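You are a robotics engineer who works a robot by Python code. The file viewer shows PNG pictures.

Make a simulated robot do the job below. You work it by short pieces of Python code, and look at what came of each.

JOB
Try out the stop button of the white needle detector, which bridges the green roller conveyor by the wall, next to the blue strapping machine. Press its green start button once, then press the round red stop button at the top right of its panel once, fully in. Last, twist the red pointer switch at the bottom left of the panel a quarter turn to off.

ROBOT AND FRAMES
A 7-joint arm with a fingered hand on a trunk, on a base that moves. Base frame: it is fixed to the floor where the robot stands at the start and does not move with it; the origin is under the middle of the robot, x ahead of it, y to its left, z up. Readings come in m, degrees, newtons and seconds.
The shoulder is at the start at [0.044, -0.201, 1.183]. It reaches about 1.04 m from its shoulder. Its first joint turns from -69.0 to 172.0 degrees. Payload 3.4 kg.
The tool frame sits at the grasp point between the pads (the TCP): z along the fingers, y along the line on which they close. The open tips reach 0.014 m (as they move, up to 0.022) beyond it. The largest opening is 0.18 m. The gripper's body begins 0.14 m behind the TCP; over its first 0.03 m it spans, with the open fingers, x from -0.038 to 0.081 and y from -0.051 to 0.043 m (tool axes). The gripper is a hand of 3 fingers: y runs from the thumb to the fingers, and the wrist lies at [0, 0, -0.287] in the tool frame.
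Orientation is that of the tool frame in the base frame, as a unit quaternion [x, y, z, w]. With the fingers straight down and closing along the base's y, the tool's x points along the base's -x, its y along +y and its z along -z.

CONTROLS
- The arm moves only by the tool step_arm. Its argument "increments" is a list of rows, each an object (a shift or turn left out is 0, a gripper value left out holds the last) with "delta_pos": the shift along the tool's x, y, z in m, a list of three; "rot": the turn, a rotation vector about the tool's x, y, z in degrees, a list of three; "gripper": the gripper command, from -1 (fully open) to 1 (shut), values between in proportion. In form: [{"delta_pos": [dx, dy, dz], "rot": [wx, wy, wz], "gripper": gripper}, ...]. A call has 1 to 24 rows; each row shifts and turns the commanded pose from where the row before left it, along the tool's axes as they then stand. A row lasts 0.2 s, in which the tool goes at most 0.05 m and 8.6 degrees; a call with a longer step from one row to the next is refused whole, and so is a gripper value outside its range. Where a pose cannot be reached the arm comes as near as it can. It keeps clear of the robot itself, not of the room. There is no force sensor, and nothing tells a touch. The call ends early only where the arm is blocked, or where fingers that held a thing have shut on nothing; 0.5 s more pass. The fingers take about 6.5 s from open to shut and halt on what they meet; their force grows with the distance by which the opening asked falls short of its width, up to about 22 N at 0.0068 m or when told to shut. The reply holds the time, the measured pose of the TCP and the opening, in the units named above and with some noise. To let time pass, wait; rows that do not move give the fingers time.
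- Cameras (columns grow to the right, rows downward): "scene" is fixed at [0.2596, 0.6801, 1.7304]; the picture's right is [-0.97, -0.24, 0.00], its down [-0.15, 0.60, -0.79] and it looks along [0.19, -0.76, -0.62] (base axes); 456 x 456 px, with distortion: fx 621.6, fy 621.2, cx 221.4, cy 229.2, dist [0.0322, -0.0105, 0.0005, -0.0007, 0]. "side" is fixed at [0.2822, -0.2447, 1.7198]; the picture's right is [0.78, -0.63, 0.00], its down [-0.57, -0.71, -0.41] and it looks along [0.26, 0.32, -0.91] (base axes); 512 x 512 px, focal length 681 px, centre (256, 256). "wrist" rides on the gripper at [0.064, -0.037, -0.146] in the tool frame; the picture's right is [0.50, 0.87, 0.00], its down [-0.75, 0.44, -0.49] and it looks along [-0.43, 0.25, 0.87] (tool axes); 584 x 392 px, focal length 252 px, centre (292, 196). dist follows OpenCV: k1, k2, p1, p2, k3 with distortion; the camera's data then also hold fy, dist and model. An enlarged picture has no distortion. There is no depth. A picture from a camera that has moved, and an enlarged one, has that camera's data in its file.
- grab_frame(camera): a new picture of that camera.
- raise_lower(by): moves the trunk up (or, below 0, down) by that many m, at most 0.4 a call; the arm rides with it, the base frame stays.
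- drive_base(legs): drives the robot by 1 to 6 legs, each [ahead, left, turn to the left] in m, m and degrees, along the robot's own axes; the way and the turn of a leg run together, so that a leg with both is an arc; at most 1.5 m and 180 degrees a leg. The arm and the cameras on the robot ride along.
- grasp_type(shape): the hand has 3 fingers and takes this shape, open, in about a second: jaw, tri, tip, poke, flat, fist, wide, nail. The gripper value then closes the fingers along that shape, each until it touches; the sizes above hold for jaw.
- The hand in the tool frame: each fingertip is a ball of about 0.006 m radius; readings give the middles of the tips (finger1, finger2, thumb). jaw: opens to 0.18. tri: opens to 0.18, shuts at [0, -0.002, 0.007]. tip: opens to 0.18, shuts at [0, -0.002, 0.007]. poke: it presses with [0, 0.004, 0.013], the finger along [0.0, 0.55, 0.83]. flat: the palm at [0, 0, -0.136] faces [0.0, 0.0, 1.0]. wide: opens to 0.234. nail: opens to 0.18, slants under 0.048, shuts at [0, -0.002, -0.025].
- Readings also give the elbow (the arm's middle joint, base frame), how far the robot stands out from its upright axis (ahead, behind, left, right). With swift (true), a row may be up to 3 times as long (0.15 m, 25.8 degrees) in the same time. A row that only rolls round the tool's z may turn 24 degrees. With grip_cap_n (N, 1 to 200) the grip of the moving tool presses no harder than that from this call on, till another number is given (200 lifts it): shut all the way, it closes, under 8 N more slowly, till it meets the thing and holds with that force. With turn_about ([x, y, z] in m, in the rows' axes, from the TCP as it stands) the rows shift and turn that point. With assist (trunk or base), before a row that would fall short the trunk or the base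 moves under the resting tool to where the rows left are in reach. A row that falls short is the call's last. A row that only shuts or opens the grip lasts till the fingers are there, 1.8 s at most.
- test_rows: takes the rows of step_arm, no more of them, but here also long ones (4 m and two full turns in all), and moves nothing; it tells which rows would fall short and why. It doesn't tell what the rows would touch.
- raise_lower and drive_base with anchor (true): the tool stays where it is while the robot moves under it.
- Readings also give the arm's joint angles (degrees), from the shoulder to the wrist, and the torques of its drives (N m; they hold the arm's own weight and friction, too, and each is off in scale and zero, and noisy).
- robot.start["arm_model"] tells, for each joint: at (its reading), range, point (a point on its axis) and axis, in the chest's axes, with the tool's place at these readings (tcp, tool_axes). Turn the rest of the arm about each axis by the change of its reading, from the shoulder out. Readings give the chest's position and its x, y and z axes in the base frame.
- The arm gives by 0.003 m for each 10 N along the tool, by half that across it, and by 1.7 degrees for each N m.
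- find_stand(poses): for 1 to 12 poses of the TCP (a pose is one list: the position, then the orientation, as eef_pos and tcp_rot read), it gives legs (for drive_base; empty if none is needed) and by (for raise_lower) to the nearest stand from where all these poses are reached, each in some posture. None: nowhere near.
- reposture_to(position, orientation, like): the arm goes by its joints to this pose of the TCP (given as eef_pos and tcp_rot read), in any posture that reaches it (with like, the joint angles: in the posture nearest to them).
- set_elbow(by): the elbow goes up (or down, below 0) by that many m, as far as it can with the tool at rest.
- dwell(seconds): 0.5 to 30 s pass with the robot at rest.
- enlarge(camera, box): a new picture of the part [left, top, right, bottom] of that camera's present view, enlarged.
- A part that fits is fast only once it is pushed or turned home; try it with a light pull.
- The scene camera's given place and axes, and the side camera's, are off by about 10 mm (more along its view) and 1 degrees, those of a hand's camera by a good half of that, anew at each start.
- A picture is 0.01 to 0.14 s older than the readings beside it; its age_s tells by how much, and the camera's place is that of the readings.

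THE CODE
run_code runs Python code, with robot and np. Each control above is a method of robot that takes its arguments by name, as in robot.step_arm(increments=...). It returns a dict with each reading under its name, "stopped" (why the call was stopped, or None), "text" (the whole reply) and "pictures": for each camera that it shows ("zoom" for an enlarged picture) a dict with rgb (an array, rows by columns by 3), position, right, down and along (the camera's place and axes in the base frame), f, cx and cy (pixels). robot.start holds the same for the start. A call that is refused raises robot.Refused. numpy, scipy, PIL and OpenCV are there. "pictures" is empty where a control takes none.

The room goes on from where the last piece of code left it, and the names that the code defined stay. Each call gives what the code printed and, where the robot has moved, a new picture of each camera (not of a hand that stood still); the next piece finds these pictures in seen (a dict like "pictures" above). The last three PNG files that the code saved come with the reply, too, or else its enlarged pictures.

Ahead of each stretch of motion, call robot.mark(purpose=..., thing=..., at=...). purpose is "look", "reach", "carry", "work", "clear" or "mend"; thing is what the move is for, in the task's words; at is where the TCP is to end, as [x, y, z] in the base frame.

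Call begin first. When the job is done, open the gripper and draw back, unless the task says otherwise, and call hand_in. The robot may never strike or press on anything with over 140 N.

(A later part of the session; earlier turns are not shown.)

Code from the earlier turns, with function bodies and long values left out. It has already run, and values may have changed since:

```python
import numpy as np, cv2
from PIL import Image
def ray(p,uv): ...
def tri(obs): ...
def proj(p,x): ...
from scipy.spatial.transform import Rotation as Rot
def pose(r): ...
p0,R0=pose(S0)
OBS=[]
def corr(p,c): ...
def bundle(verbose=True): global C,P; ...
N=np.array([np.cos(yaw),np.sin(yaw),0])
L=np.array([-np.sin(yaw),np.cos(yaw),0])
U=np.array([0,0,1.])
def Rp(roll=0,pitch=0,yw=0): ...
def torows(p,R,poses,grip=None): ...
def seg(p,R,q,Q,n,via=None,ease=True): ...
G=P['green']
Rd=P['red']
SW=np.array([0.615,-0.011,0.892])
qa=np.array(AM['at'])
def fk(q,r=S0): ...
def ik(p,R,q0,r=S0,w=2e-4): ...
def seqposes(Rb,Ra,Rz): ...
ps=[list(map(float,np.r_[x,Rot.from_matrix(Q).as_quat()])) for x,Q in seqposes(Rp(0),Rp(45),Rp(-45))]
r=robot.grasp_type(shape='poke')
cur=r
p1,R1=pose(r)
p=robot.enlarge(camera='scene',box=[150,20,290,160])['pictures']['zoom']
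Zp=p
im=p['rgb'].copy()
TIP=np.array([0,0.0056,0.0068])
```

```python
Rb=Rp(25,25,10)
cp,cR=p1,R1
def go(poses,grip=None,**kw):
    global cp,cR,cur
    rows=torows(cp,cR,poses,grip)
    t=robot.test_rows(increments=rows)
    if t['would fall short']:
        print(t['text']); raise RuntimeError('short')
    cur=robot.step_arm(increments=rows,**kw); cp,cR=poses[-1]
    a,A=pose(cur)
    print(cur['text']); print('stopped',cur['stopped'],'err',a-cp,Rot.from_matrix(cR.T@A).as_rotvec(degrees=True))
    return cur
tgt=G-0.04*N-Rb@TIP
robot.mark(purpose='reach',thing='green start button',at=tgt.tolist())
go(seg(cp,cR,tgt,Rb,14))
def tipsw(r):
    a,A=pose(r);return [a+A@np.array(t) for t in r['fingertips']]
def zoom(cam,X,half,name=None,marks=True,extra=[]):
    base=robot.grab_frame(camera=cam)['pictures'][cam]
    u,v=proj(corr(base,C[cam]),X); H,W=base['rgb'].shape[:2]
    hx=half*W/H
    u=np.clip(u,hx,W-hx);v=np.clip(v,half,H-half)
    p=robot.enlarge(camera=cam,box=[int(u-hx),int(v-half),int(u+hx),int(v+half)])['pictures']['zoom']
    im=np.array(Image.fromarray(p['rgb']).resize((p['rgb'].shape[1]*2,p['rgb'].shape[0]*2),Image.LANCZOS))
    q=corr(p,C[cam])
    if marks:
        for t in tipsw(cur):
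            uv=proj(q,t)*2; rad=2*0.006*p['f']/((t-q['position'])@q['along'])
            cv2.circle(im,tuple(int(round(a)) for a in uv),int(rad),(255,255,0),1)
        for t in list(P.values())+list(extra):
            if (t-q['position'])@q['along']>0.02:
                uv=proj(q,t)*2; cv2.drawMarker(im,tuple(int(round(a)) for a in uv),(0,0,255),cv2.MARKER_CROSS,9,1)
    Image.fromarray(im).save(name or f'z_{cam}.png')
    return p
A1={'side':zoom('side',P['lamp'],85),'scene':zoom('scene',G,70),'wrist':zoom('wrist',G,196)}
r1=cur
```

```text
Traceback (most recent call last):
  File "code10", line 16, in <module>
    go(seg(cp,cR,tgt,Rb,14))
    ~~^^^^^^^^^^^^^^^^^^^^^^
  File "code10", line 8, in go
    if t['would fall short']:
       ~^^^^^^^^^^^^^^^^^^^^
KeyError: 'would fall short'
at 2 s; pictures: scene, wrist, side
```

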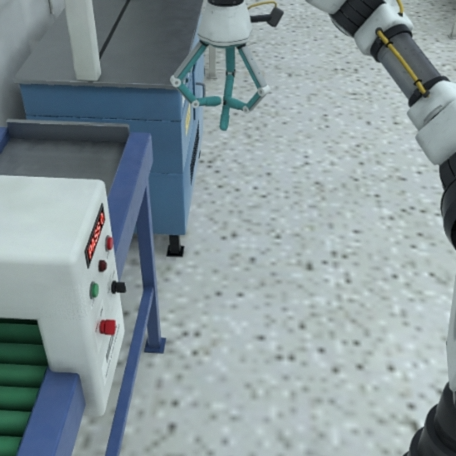

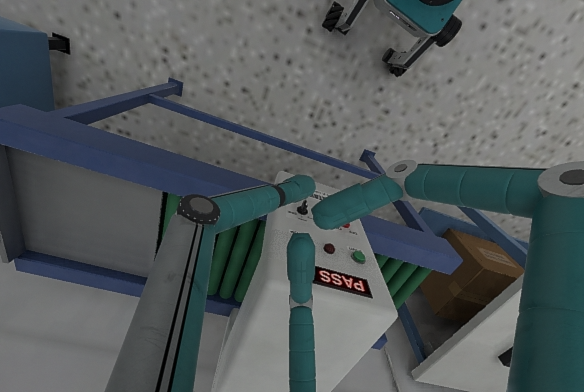

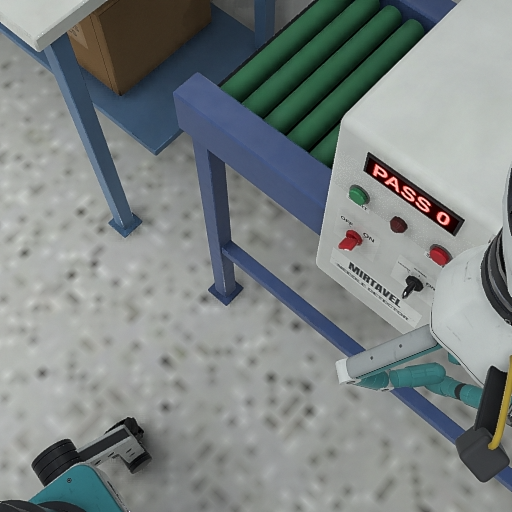

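```python
def go(poses,grip=None,**kw):
    global cp,cR,cur
    rows=torows(cp,cR,poses,grip)
    t=robot.test_rows(increments=rows)
    if t.get('would fall short'):
        print(t['text']); raise RuntimeError('short')
    cur=robot.step_arm(increments=rows,**kw); cp,cR=poses[-1]
    a,A=pose(cur)
    print(cur['text']); print('stopped',cur['stopped'],'err',a-cp,Rot.from_matrix(cR.T@A).as_rotvec(degrees=True))
    return cur
def tipsw(r):
    a,A=pose(r);return [a+A@np.array(t) for t in r['fingertips']]
def zoom(cam,X,half,name=None,marks=True,extra=[]):
    base=robot.grab_frame(camera=cam)['pictures'][cam]
    u,v=proj(corr(base,C[cam]),X); H,W=base['rgb'].shape[:2]
    hx=half*W/H
    u=np.clip(u,hx,W-hx);v=np.clip(v,half,H-half)
    p=robot.enlarge(camera=cam,box=[int(u-hx),int(v-half),int(u+hx),int(v+half)])['pictures']['zoom']
    im=np.array(Image.fromarray(p['rgb']).resize((p['rgb'].shape[1]*2,p['rgb'].shape[0]*2),Image.LANCZOS))
    q=corr(p,C[cam])
    if marks:
        for t in tipsw(cur):
            uv=proj(q,t)*2; rad=2*0.006*p['f']/((t-q['position'])@q['along'])
            cv2.circle(im,tuple(int(round(a)) for a in uv),int(rad),(255,255,0),1)
        for t in list(P.values())+list(extra):
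            if (t-q['position'])@q['along']>0.02:
                uv=proj(q,t)*2; cv2.drawMarker(im,tuple(int(round(a)) for a in uv),(0,0,255),cv2.MARKER_CROSS,9,1)
    Image.fromarray(im).save(name or f'z_{cam}.png')
    return p
robot.mark(purpose='reach',thing='green start button',at=tgt.tolist())
go(seg(cp,cR,tgt,Rb,14))
r1=cur
A1={'side':zoom('side',P['lamp'],85),'scene':zoom('scene',G,70),'wrist':zoom('wrist',G,170)}
```

```text
time: 5.9
eef_pos: [0.582, -0.0135, 0.9954]
tcp_rot: [0.039, 0.843, 0.205, 0.496]
opening: 0.0001
shape: poke
fingertips: [[0.0145, 0.0079, -0.0457], [-0.0143, 0.0081, -0.0465], [-0.0002, -0.0003, 0.0077]]
joint angles: [61.9, 43.6, -56.6, 136.6, -156.4, 78.6, 172.7]
joint torques: [17.08, 2.75, 7.8, 1.7, -0.41, -0.27, -0.09]
elbow: [0.3011, -0.4472, 1.0331]
joints allow a turn about the tool's z of: [40.0, -360.0]
trunk travel left (down, up): [-0.291, 0.252]
robot x, y, heading: [0.0014, 0.001, -0.1]
stands out: [0.6, 0.287, 0.269, 0.533]
chest position: [0.027, -0.005, 1.183]
chest axes: [[0.9965, 0.0003, -0.0838], [0.0, 1.0, 0.0039], [0.0838, -0.0039, 0.9965]]
stopped None err [-0.0011  0.0002  0.0027] [0.0735 0.0649 0.1227]
at 6 s; pictures: scene, wrist, side, z_side.png, z_scene.png, z_wrist.png
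```

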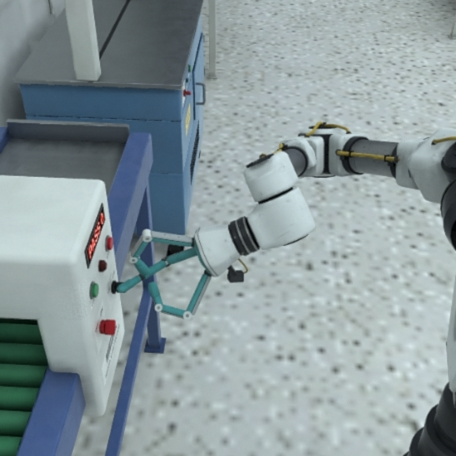

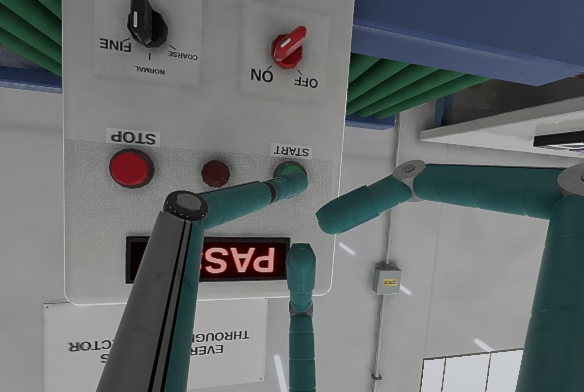

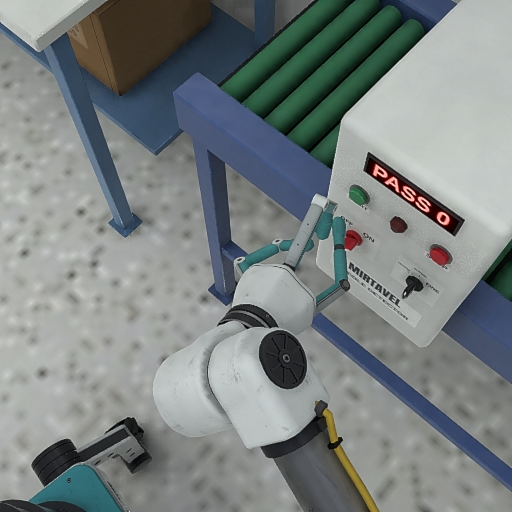

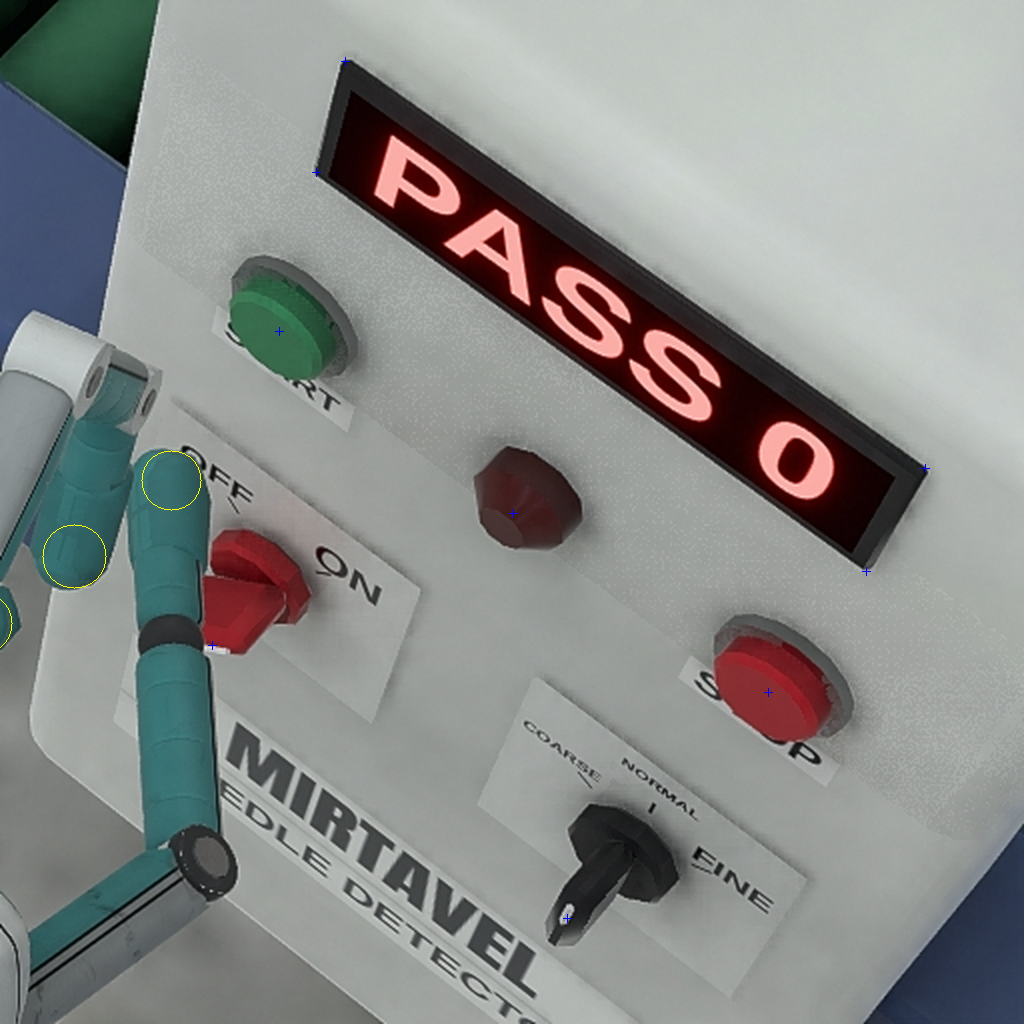

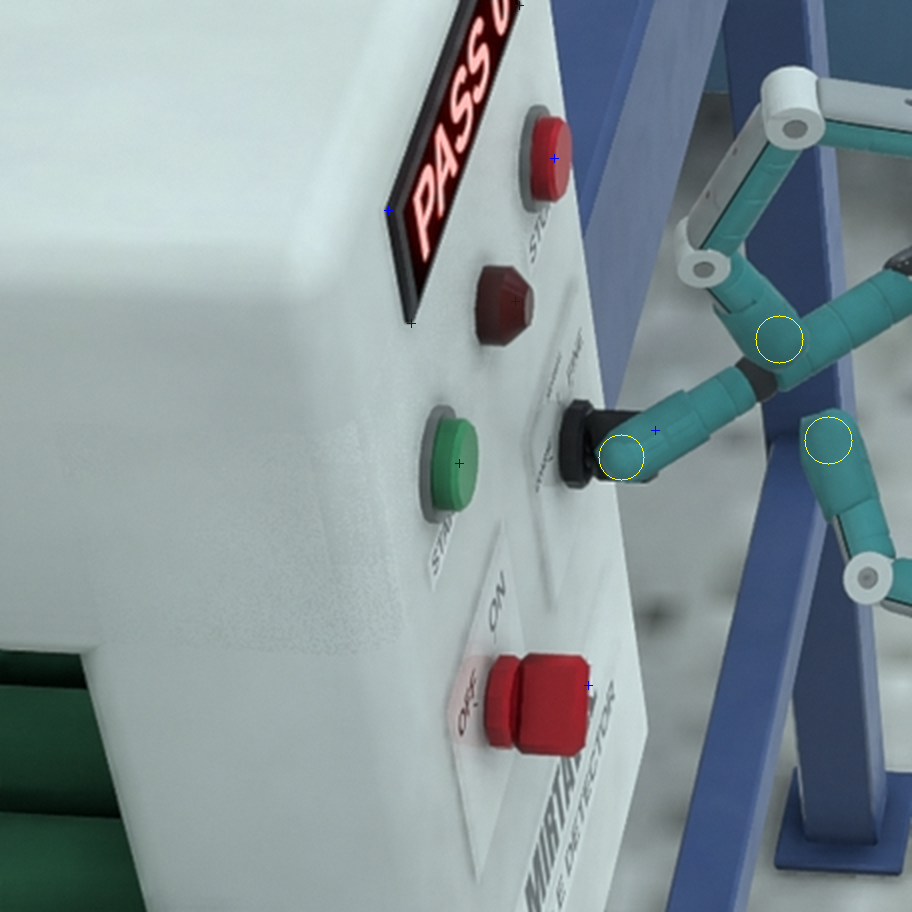

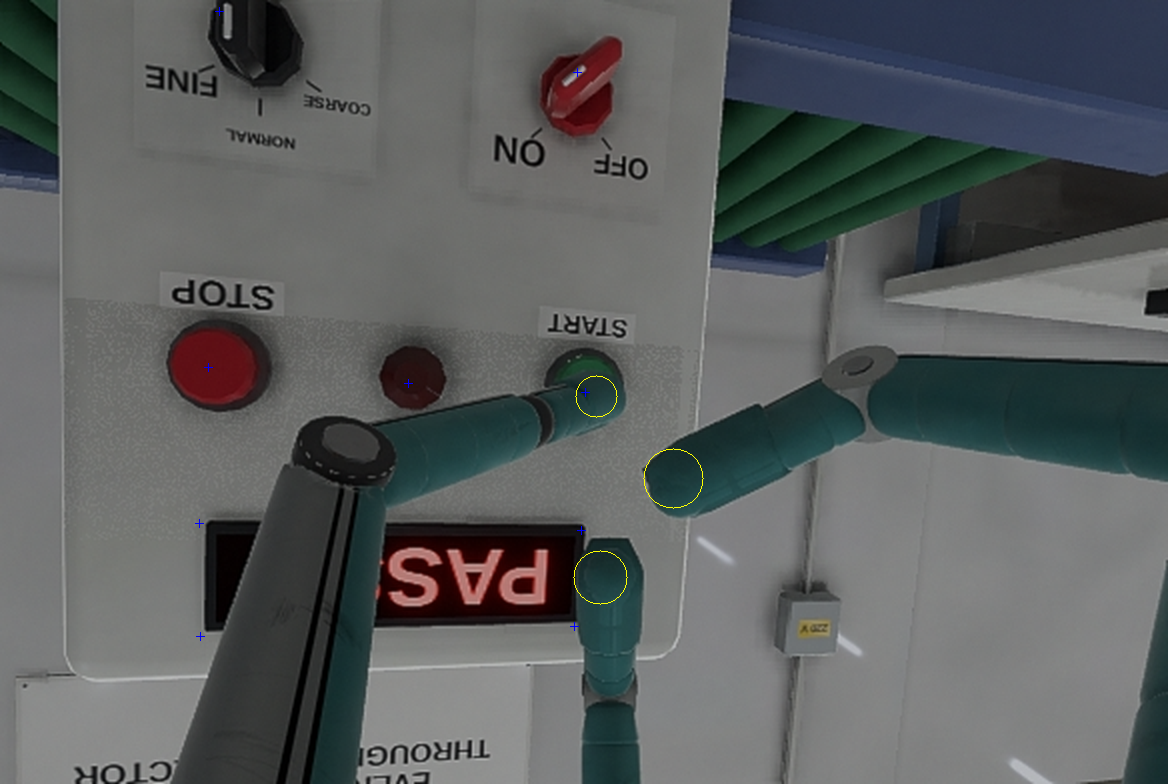

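```python
T=tipsw(r1)
h2=lambda u,v:(u/2,v/2)
OBS+= [('side',A1['side'],T[2],h2(170,482),2.5),('side',A1['side'],T[1],h2(73,556),2.5),
 ('scene',A1['scene'],T[2],h2(624,455),1.5),('scene',A1['scene'],T[0],h2(829,437),2),
 ('wrist',A1['wrist'],T[2],h2(601,398),2.5),('wrist',A1['wrist'],T[0],h2(678,478),2.5),('wrist',A1['wrist'],T[1],h2(608,573),2.5)]
for n,uv in {'red':(211,366),'lamp':(409,379),'dBR':(206,521),'dTR':(205,631),'dBL':(585,525),'redmark':(570,77),'blackmark':(227,20)}.items():
    OBS.append(('wrist',A1['wrist'],n,h2(*uv),1.2))
bundle()
h=(P['dTR']+P['dBR']+P['red']-P['dTL']-P['dBL']-P['green']); print(h/3,np.degrees(np.arctan2(h[0],-h[1])))
B=np.array([N,L,U])
for n in P: print(n,B@(P[n]-P['green']))
print('tip',B@(T[2]-P['green']))
A2={'scene':zoom('scene',P['lamp'],38,marks=False),'side':zoom('side',P['green'],43,marks=False)}
```

```text
{'side': array([-0.0008, -0.0001,  0.0123,  0.0035, -0.0062, -0.0074]), 'scene': array([ 0.0008,  0.0068,  0.0203, -0.0122,  0.0113, -0.0007]), 'wrist': array([-0.0027, -0.0014,  0.0038,  0.0017, -0.0026,  0.0077])}
blackmark [ 0.6261 -0.1114  0.8989] [0.0014 0.0009 0.0015]
dBL [0.6329 0.0051 1.0414] [0.0009 0.0008 0.0009]
dBR [ 0.6542 -0.1193  1.0421] [0.0009 0.0009 0.0011]
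dTL [0.6335 0.0053 1.0789] [0.001  0.0009 0.0012]
dTR [ 0.6554 -0.1188  1.0798] [0.0009 0.0009 0.0012]
green [0.6285 0.0005 0.9913] [0.0011 0.001  0.0015]
lamp [ 0.637  -0.0592  0.9916] [0.0017 0.0009 0.0011]
red [ 0.6487 -0.1172  0.9918] [0.001  0.0009 0.0012]
redmark [ 0.6108 -0.0187  0.8968] [0.002  0.0012 0.0016]
res wrist redmark [-1.6848  0.2547]
res wrist blackmark [0.5762 2.2232]
res scene [ 0.3844 -0.1825  1.1953] [-1.6495 -0.4432]
[ 0.0211 -0.122   0.0007] 9.816600237395786
blackmark [-0.0215 -0.1099 -0.0923]
dBL [0.0051 0.0037 0.0501]
dBR [ 0.0048 -0.1224  0.0508]
dTL [0.0057 0.0038 0.0876]
dTR [ 0.0061 -0.1221  0.0885]
green [0. 0. 0.]
lamp [-0.0019 -0.0603  0.0003]
red [-0.0003 -0.1194  0.0005]
redmark [-0.0207 -0.0158 -0.0945]
tip [-0.0413 -0.005   0.0009]
at 6 s; pictures: z_scene.png, z_side.png
```

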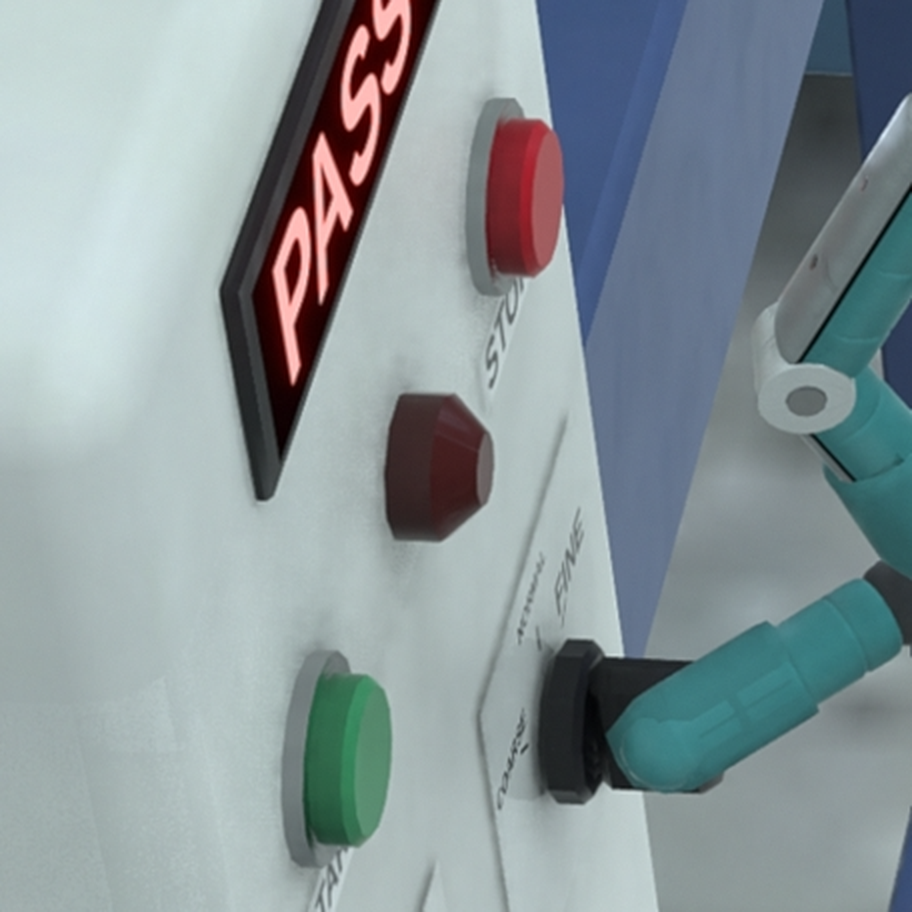

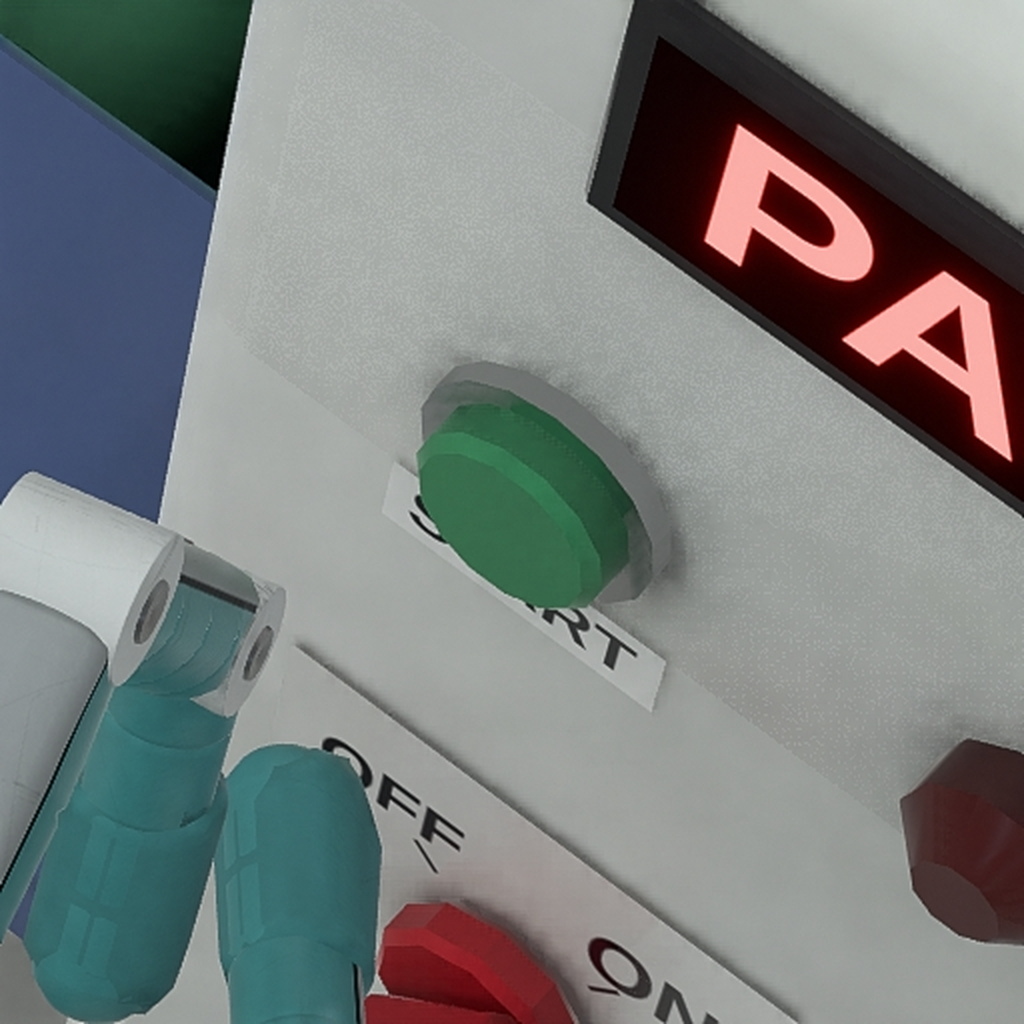

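```python
G=P['green'];Rd=P['red']
off=cp-T[2]   # commanded TCP minus measured tip
def at(X,d): return (X+N*d+off,Rb)
robot.mark(purpose='work',thing='green start button',at=at(G,0.001)[0].tolist())
go([(at(G,-0.030)[0]-0.002*L,Rb),at(G,-0.019),at(G,-0.011),at(G,-0.006),at(G,-0.002),at(G,0.001)])
print('tip',B@(tipsw(cur)[2]-G))
A3={'scene':zoom('scene',P['lamp'],38,marks=False),'side':zoom('side',P['green'],43,marks=False)}
```

```text
time: 7.4
eef_pos: [0.6178, -0.0039, 0.9923]
tcp_rot: [0.038, 0.844, 0.205, 0.495]
opening: 0.0001
shape: poke
fingertips: [[0.0145, 0.0079, -0.0457], [-0.0143, 0.0081, -0.0465], [-0.0004, 0.0013, 0.007]]
joint angles: [53.6, 37.4, -46.9, 130.0, -157.2, 77.2, 161.8]
joint torques: [20.66, 1.96, 9.74, -0.21, -1.86, -1.54, -0.14]
elbow: [0.2974, -0.4136, 0.9885]
joints allow a turn about the tool's z of: [40.0, -360.0]
trunk travel left (down, up): [-0.291, 0.252]
robot x, y, heading: [0.0013, 0.0009, -0.1]
stands out: [0.634, 0.287, 0.269, 0.504]
chest position: [0.0255, -0.0053, 1.1847]
chest axes: [[0.9966, 0.0002, -0.082], [0.0002, 1.0, 0.0046], [0.082, -0.0047, 0.9966]]
stopped None err [-0.0061 -0.0023  0.0005] [0.0444 0.2417 0.0453]
tip [-0.0049 -0.0003 -0.0011]
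at 9 s; pictures: scene, wrist, side, z_scene.png, z_side.png
```

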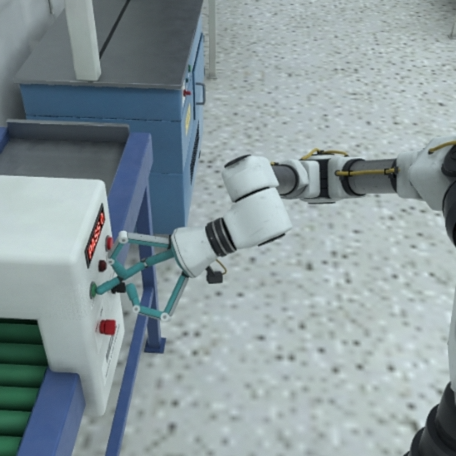

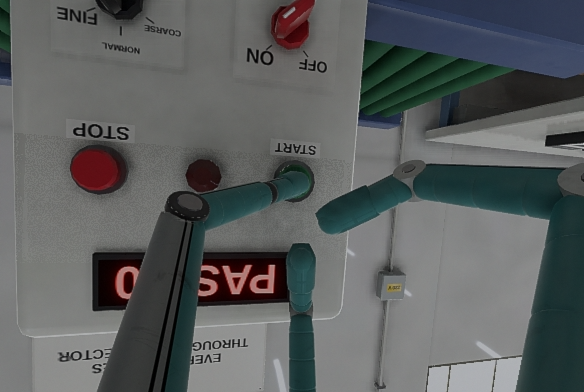

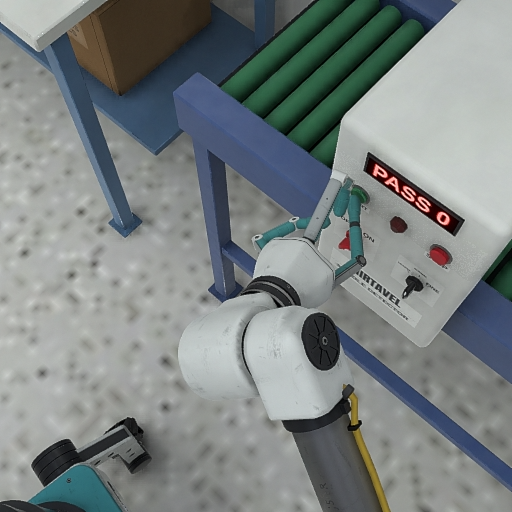

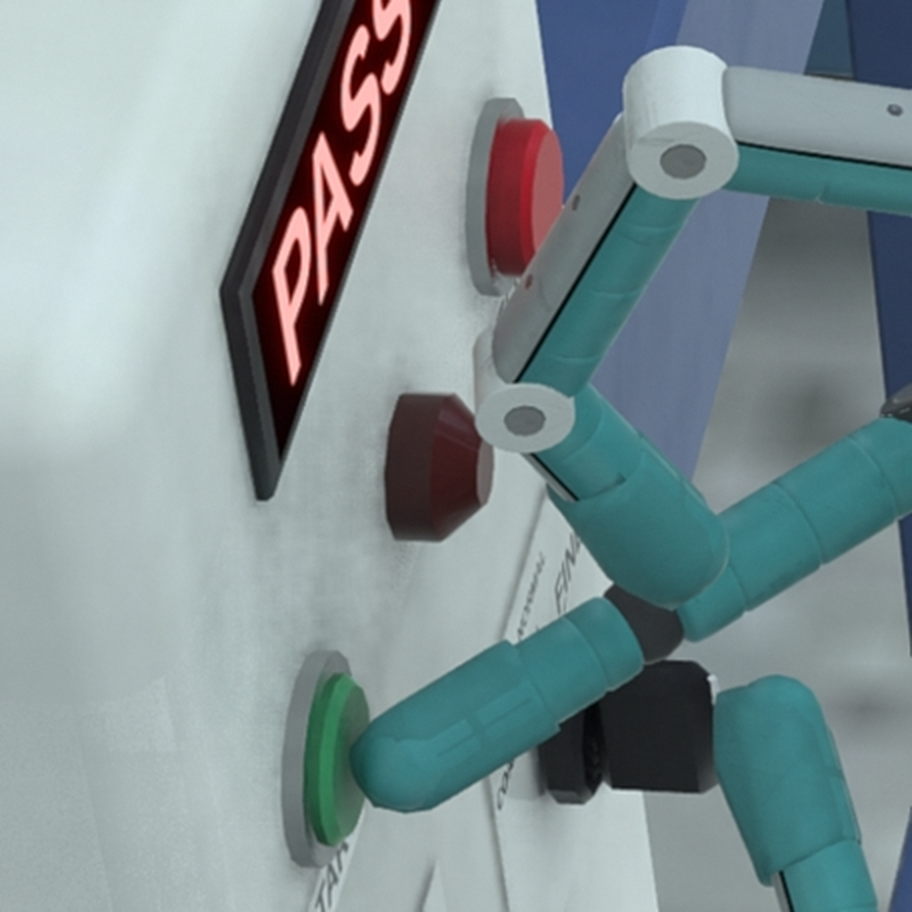

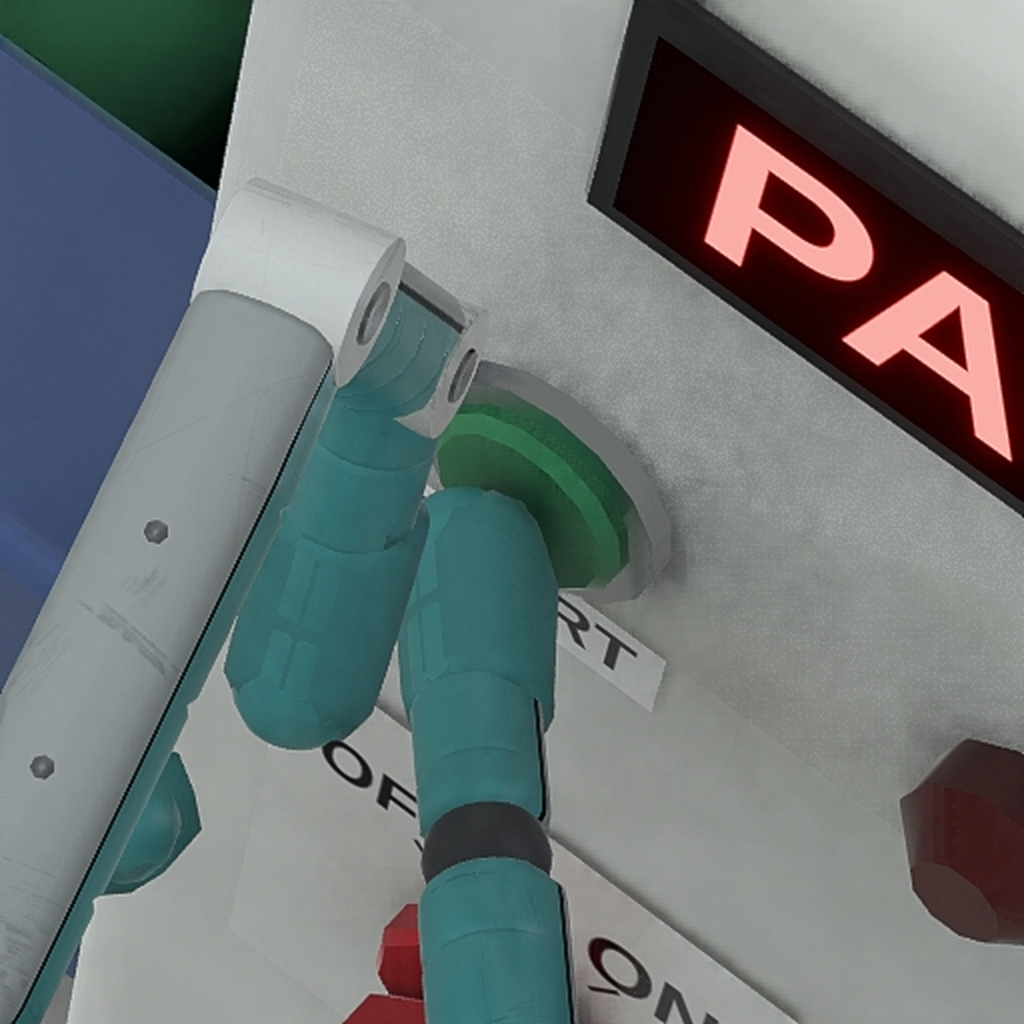

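```python
r2=cur
def jac(r):
    q=np.array(r['joint angles'],float);J=[]
    for i in range(7):
        d=np.zeros(7);d[i]=0.01
        a,A,_=fk(q+d,r);b,Bm,_=fk(q-d,r)
        J.append(((a+A@TIP)-(b+Bm@TIP))/np.radians(0.02))
    return np.array(J)
J=jac(r2);dt=np.array(r2['joint torques'])-r1['joint torques']
print(J@N,dt, B@np.linalg.lstsq(J,dt,rcond=None)[0])
q=corr(A3['scene'],C['scene']);print('px/mm',proj(q,G+0.001*N)-proj(q,G))
a=A2['scene']['rgb'][310:450,120:260];b=A3['scene']['rgb'][310:450,120:260]
Image.fromarray(np.vstack([a,b])).resize((560,1120),Image.LANCZOS).save('cmp.png')
```

```text
[ 0.1854  0.06    0.1879 -0.3018 -0.1782 -0.0424  0.0025] [ 3.58 -0.79  1.94 -1.91 -1.45 -1.27 -0.05] [10.0875  2.2037  2.1204]
px/mm [-3.6042 -0.1807]
at 9 s; pictures: cmp.png
```

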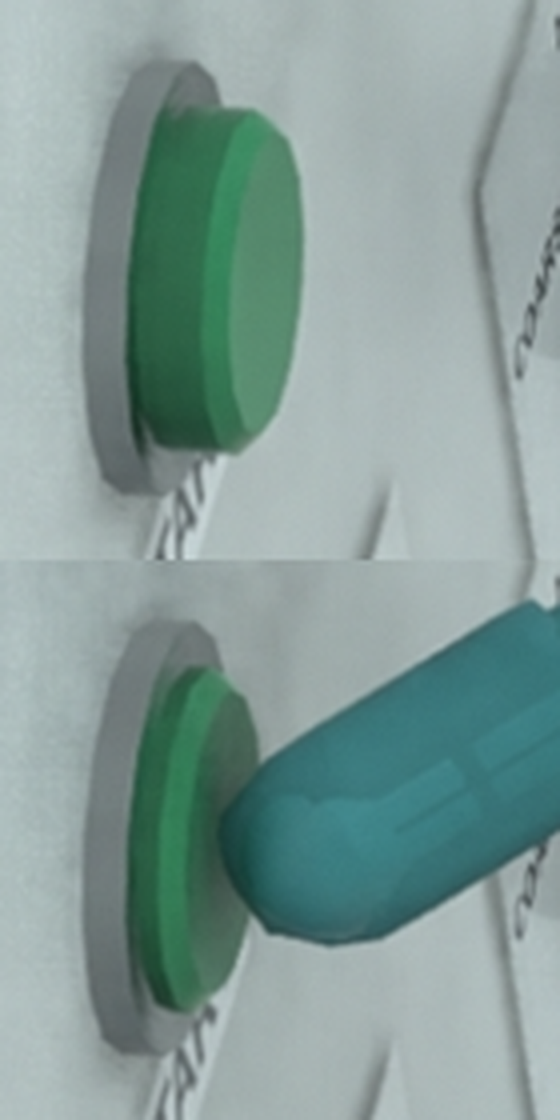

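```python
robot.mark(purpose='work',thing='green start button',at=at(G,0.004)[0].tolist())
go([at(G,0.004)])
print('tip',B@(tipsw(cur)[2]-G))
A4={'scene':zoom('scene',P['lamp'],38,marks=False)}
dt=np.array(cur['joint torques'])-r1['joint torques'];print(B@np.linalg.lstsq(jac(cur),dt,rcond=None)[0])
Image.fromarray(np.vstack([b,A4['scene']['rgb'][310:450,120:260]])).resize((560,1120),Image.LANCZOS).save('cmp.png')
```

```text
time: 10.1
eef_pos: [0.6171, -0.0033, 0.9942]
tcp_rot: [0.038, 0.844, 0.205, 0.494]
opening: 0.0001
shape: poke
fingertips: [[0.0145, 0.0079, -0.0457], [-0.0143, 0.0081, -0.0465], [0.0005, -0.0003, 0.0067]]
joint angles: [52.1, 36.3, -45.2, 129.8, -157.4, 77.6, 160.1]
joint torques: [20.66, 2.06, 10.43, -1.49, -2.93, -2.01, -0.18]
elbow: [0.2975, -0.4095, 0.978]
joints allow a turn about the tool's z of: [40.0, -360.0]
trunk travel left (down, up): [-0.291, 0.252]
robot x, y, heading: [0.0014, 0.001, -0.1]
stands out: [0.634, 0.287, 0.269, 0.499]
chest position: [0.0249, -0.0055, 1.1851]
chest axes: [[0.9968, 0.0003, -0.0806], [0.0001, 1.0, 0.0052], [0.0806, -0.0052, 0.9967]]
stopped None err [-0.0097 -0.0022  0.0024] [0.0488 0.3384 0.0688]
tip [-0.0062 -0.0008 -0.0005]
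[14.9601  2.6572  1.4204]
at 11 s; pictures: scene, wrist, side, z_scene.png, cmp.png
```

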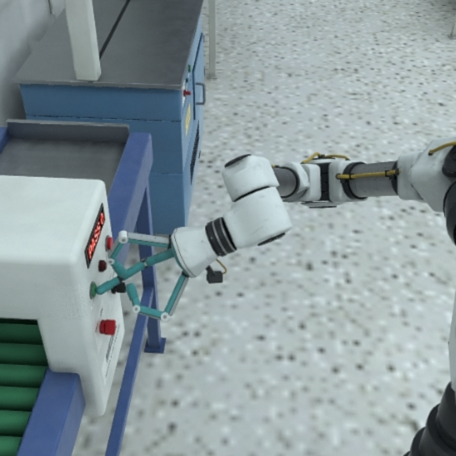

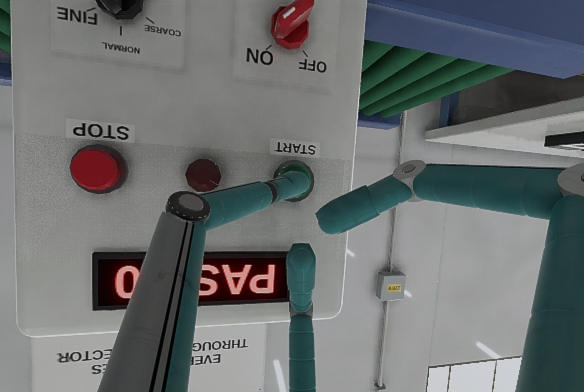

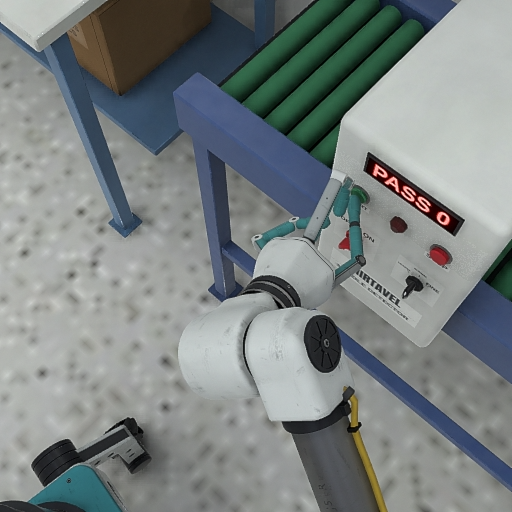

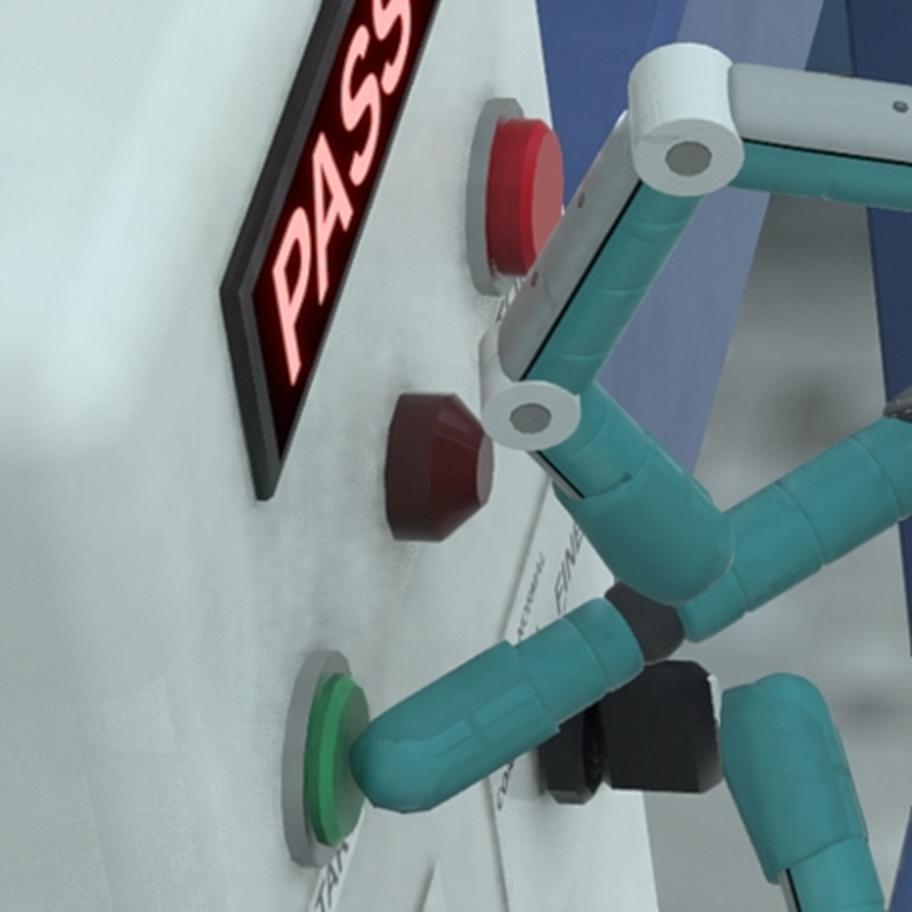

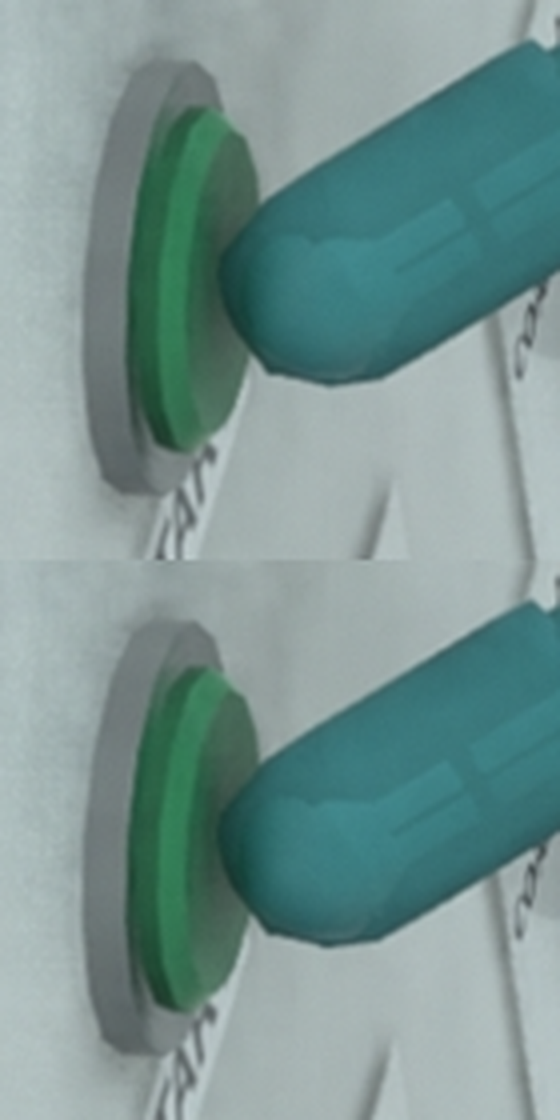

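```python
robot.mark(purpose='reach',thing='round red stop button',at=at(Rd,-0.024)[0].tolist())
m=lambda t:G+(Rd-G)*t
go([at(G,-0.008),at(G,-0.022),at(m(.12),-0.033),at(m(.36),-0.038),at(m(.64),-0.038),at(m(.88),-0.033),at(Rd,-0.024)])
r3=cur
print('tip',B@(tipsw(cur)[2]-Rd))
A5={'scene':zoom('scene',P['lamp'],38,marks=False),'side':zoom('side',P['lamp'],70,marks=True),'wrist':zoom('wrist',P['redmark'],50,marks=False)}
```

```text
time: 13.4
eef_pos: [0.618, -0.1247, 0.9945]
tcp_rot: [0.038, 0.842, 0.206, 0.497]
opening: 0.0001
shape: poke
fingertips: [[0.0145, 0.0079, -0.0457], [-0.0143, 0.0081, -0.0465], [0.0005, -0.0003, 0.0067]]
joint angles: [38.9, 54.2, -28.5, 131.2, -143.6, 62.7, 151.7]
joint torques: [15.0, 9.0, 8.04, 2.47, 0.01, -0.4, -0.12]
elbow: [0.2019, -0.5045, 0.9999]
joints allow a turn about the tool's z of: [100.0, -360.0]
trunk travel left (down, up): [-0.291, 0.252]
robot x, y, heading: [0.0014, 0.001, -0.1]
stands out: [0.635, 0.287, 0.269, 0.594]
chest position: [0.0276, -0.0072, 1.1849]
chest axes: [[0.9966, 0.0003, -0.0822], [0.0001, 1.0, 0.0048], [0.0822, -0.0048, 0.9966]]
stopped None err [-0.0014 -0.0012  0.0023] [-0.1078 -0.0608  0.0639]
tip [-0.0258 -0.0012 -0.0006]
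at 16 s; pictures: scene, wrist, side, z_scene.png, z_side.png, z_wrist.png
```

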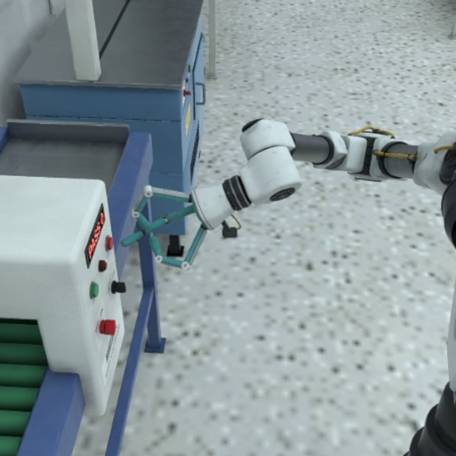

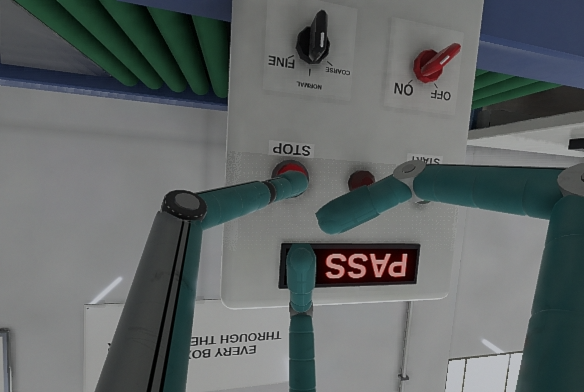

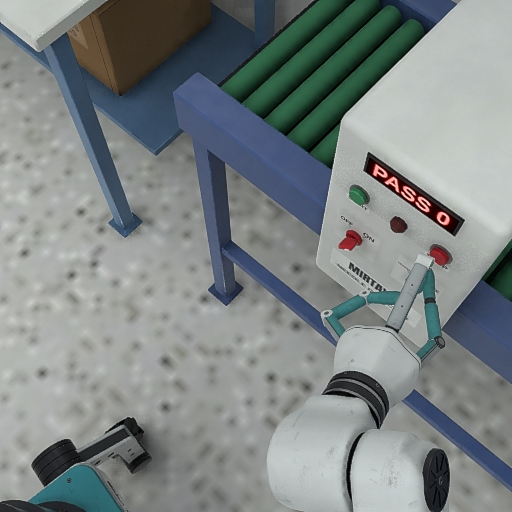

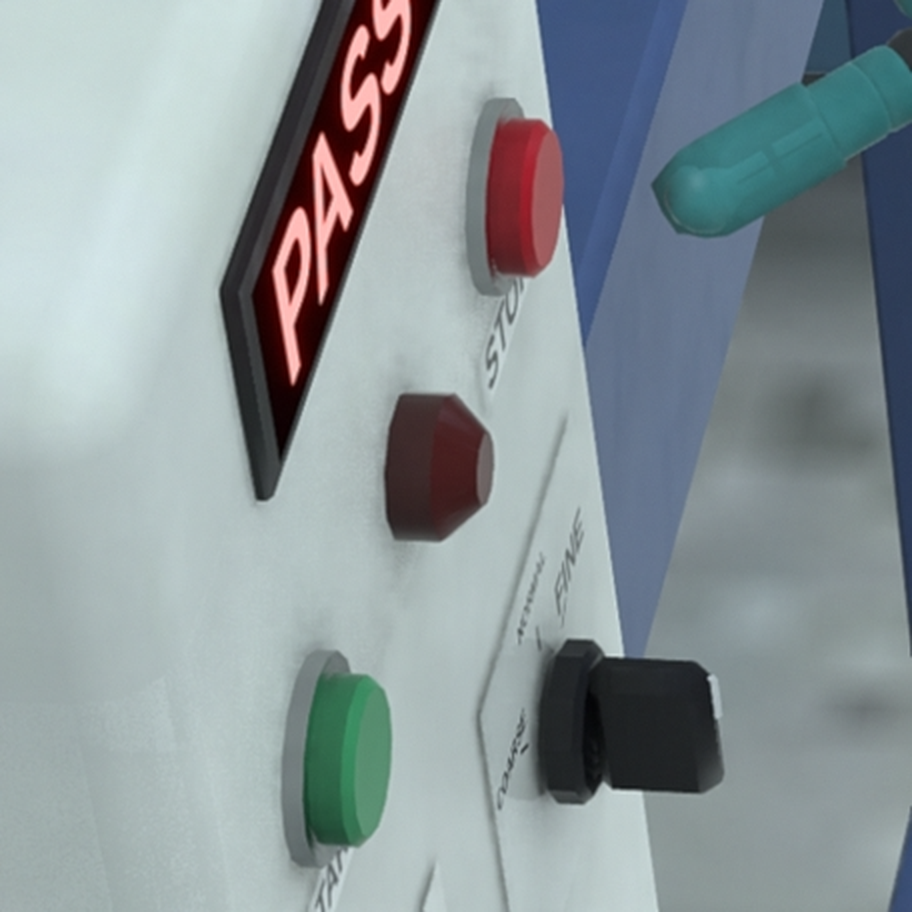

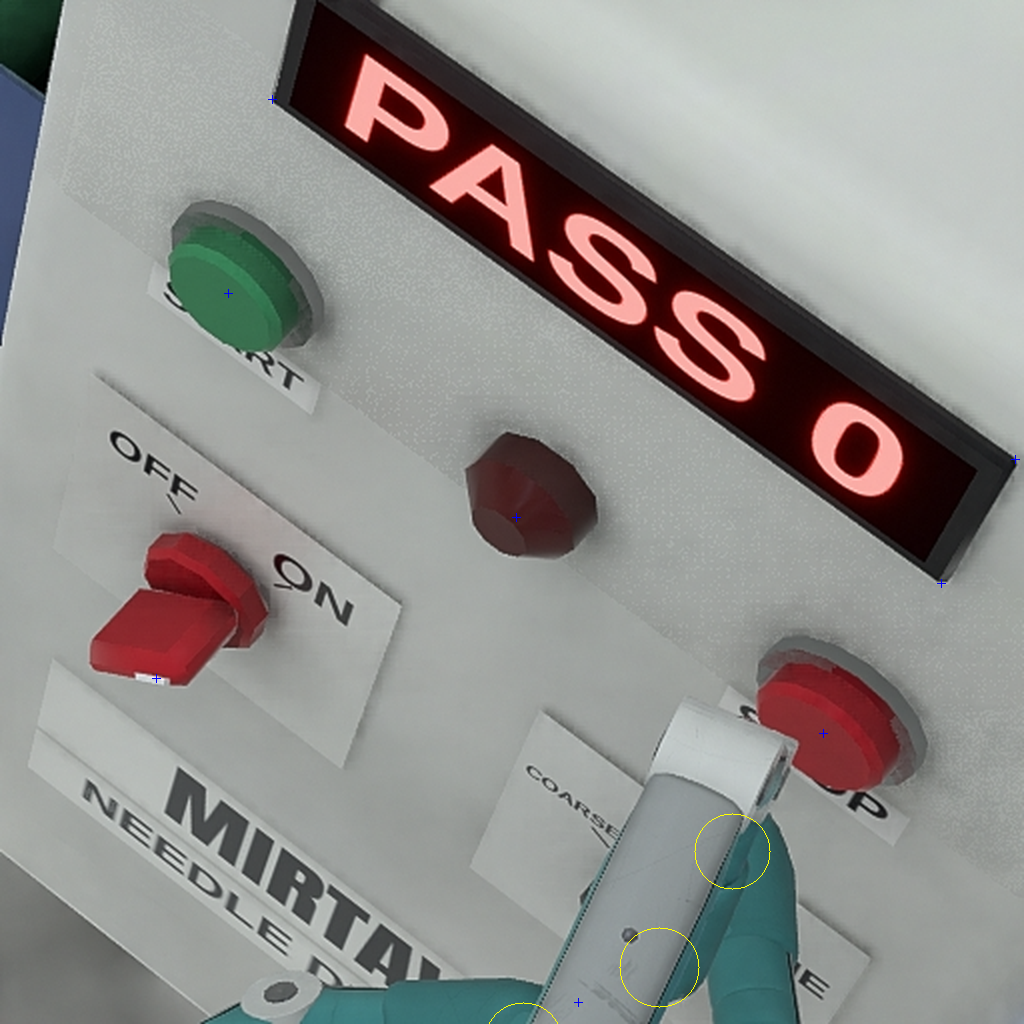

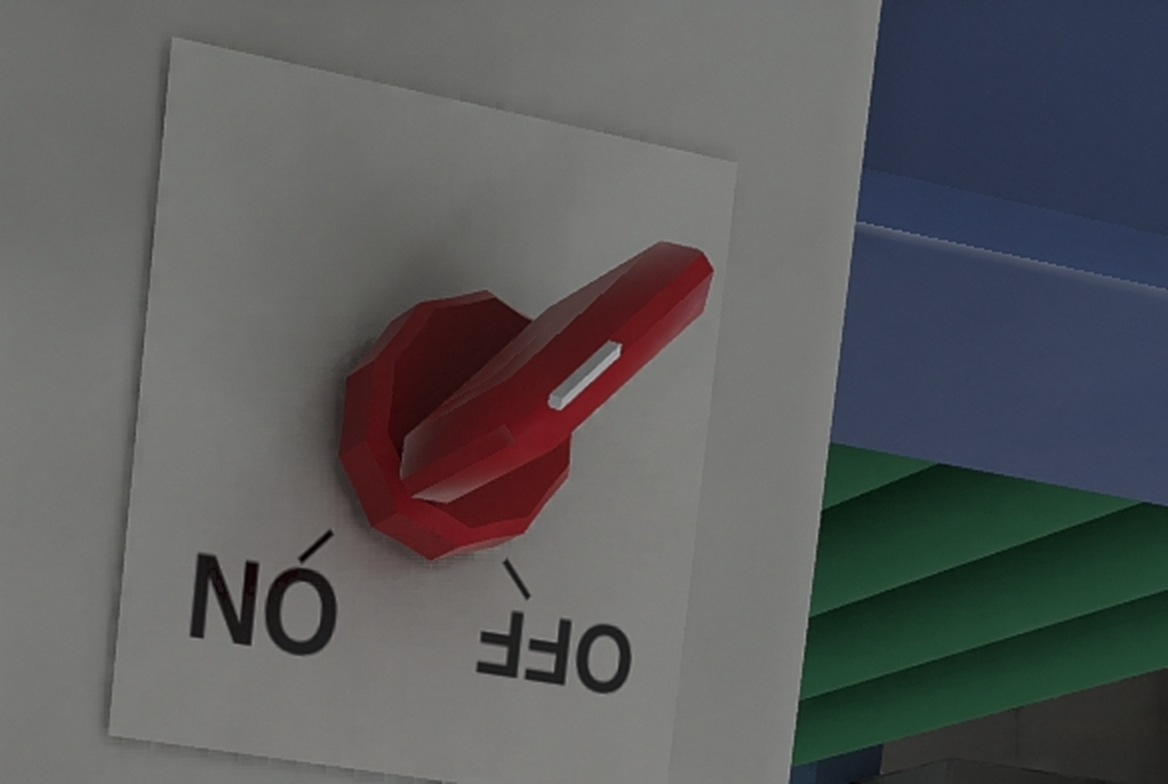

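```python
Rd2=Rd+0.0005*L
robot.mark(purpose='work',thing='round red stop button',at=at(Rd2,0.004)[0].tolist())
go([at(Rd2,-0.015),at(Rd2,-0.008),at(Rd2,-0.003),at(Rd2,0.001),at(Rd2,0.004)])
print('tip',B@(tipsw(cur)[2]-Rd))
A6={'scene':zoom('scene',P['lamp'],38,marks=False)}
dt=np.array(cur['joint torques'])-r3['joint torques'];print(B@np.linalg.lstsq(jac(cur),dt,rcond=None)[0])
q=corr(A6['scene'],C['scene']);print('px/mm',proj(q,Rd+0.001*N)-proj(q,Rd))
Image.fromarray(np.vstack([A5['scene']['rgb'][30:170,200:340],A6['scene']['rgb'][30:170,200:340]])).resize((560,1120),Image.LANCZOS).save('cmp.png')
```

```text
time: 17.6
eef_pos: [0.6376, -0.1206, 0.9946]
tcp_rot: [0.038, 0.844, 0.204, 0.494]
opening: 0.0001
shape: poke
fingertips: [[0.0145, 0.0079, -0.0457], [-0.0143, 0.0081, -0.0465], [-0.0003, 0.0024, 0.0059]]
joint angles: [41.0, 50.9, -29.7, 127.2, -143.6, 63.1, 149.0]
joint torques: [20.84, 4.71, 10.27, -0.47, -2.03, -2.96, -0.19]
elbow: [0.2169, -0.4904, 0.9924]
joints allow a turn about the tool's z of: [100.0, -360.0]
trunk travel left (down, up): [-0.291, 0.252]
robot x, y, heading: [0.0012, 0.0008, -0.1]
stands out: [0.654, 0.287, 0.269, 0.581]
chest position: [0.0243, -0.0078, 1.1847]
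chest axes: [[0.9968, 0.0002, -0.0799], [0.0004, 1.0, 0.0066], [0.0799, -0.0066, 0.9968]]
stopped None err [-0.0093 -0.0023  0.0024] [0.1454 0.3341 0.0119]
tip [-0.0061  0.0016  0.0015]
[23.4883  6.6372  1.8255]
px/mm [-3.3088 -0.1546]
at 18 s; pictures: scene, wrist, side, z_scene.png, cmp.png
```

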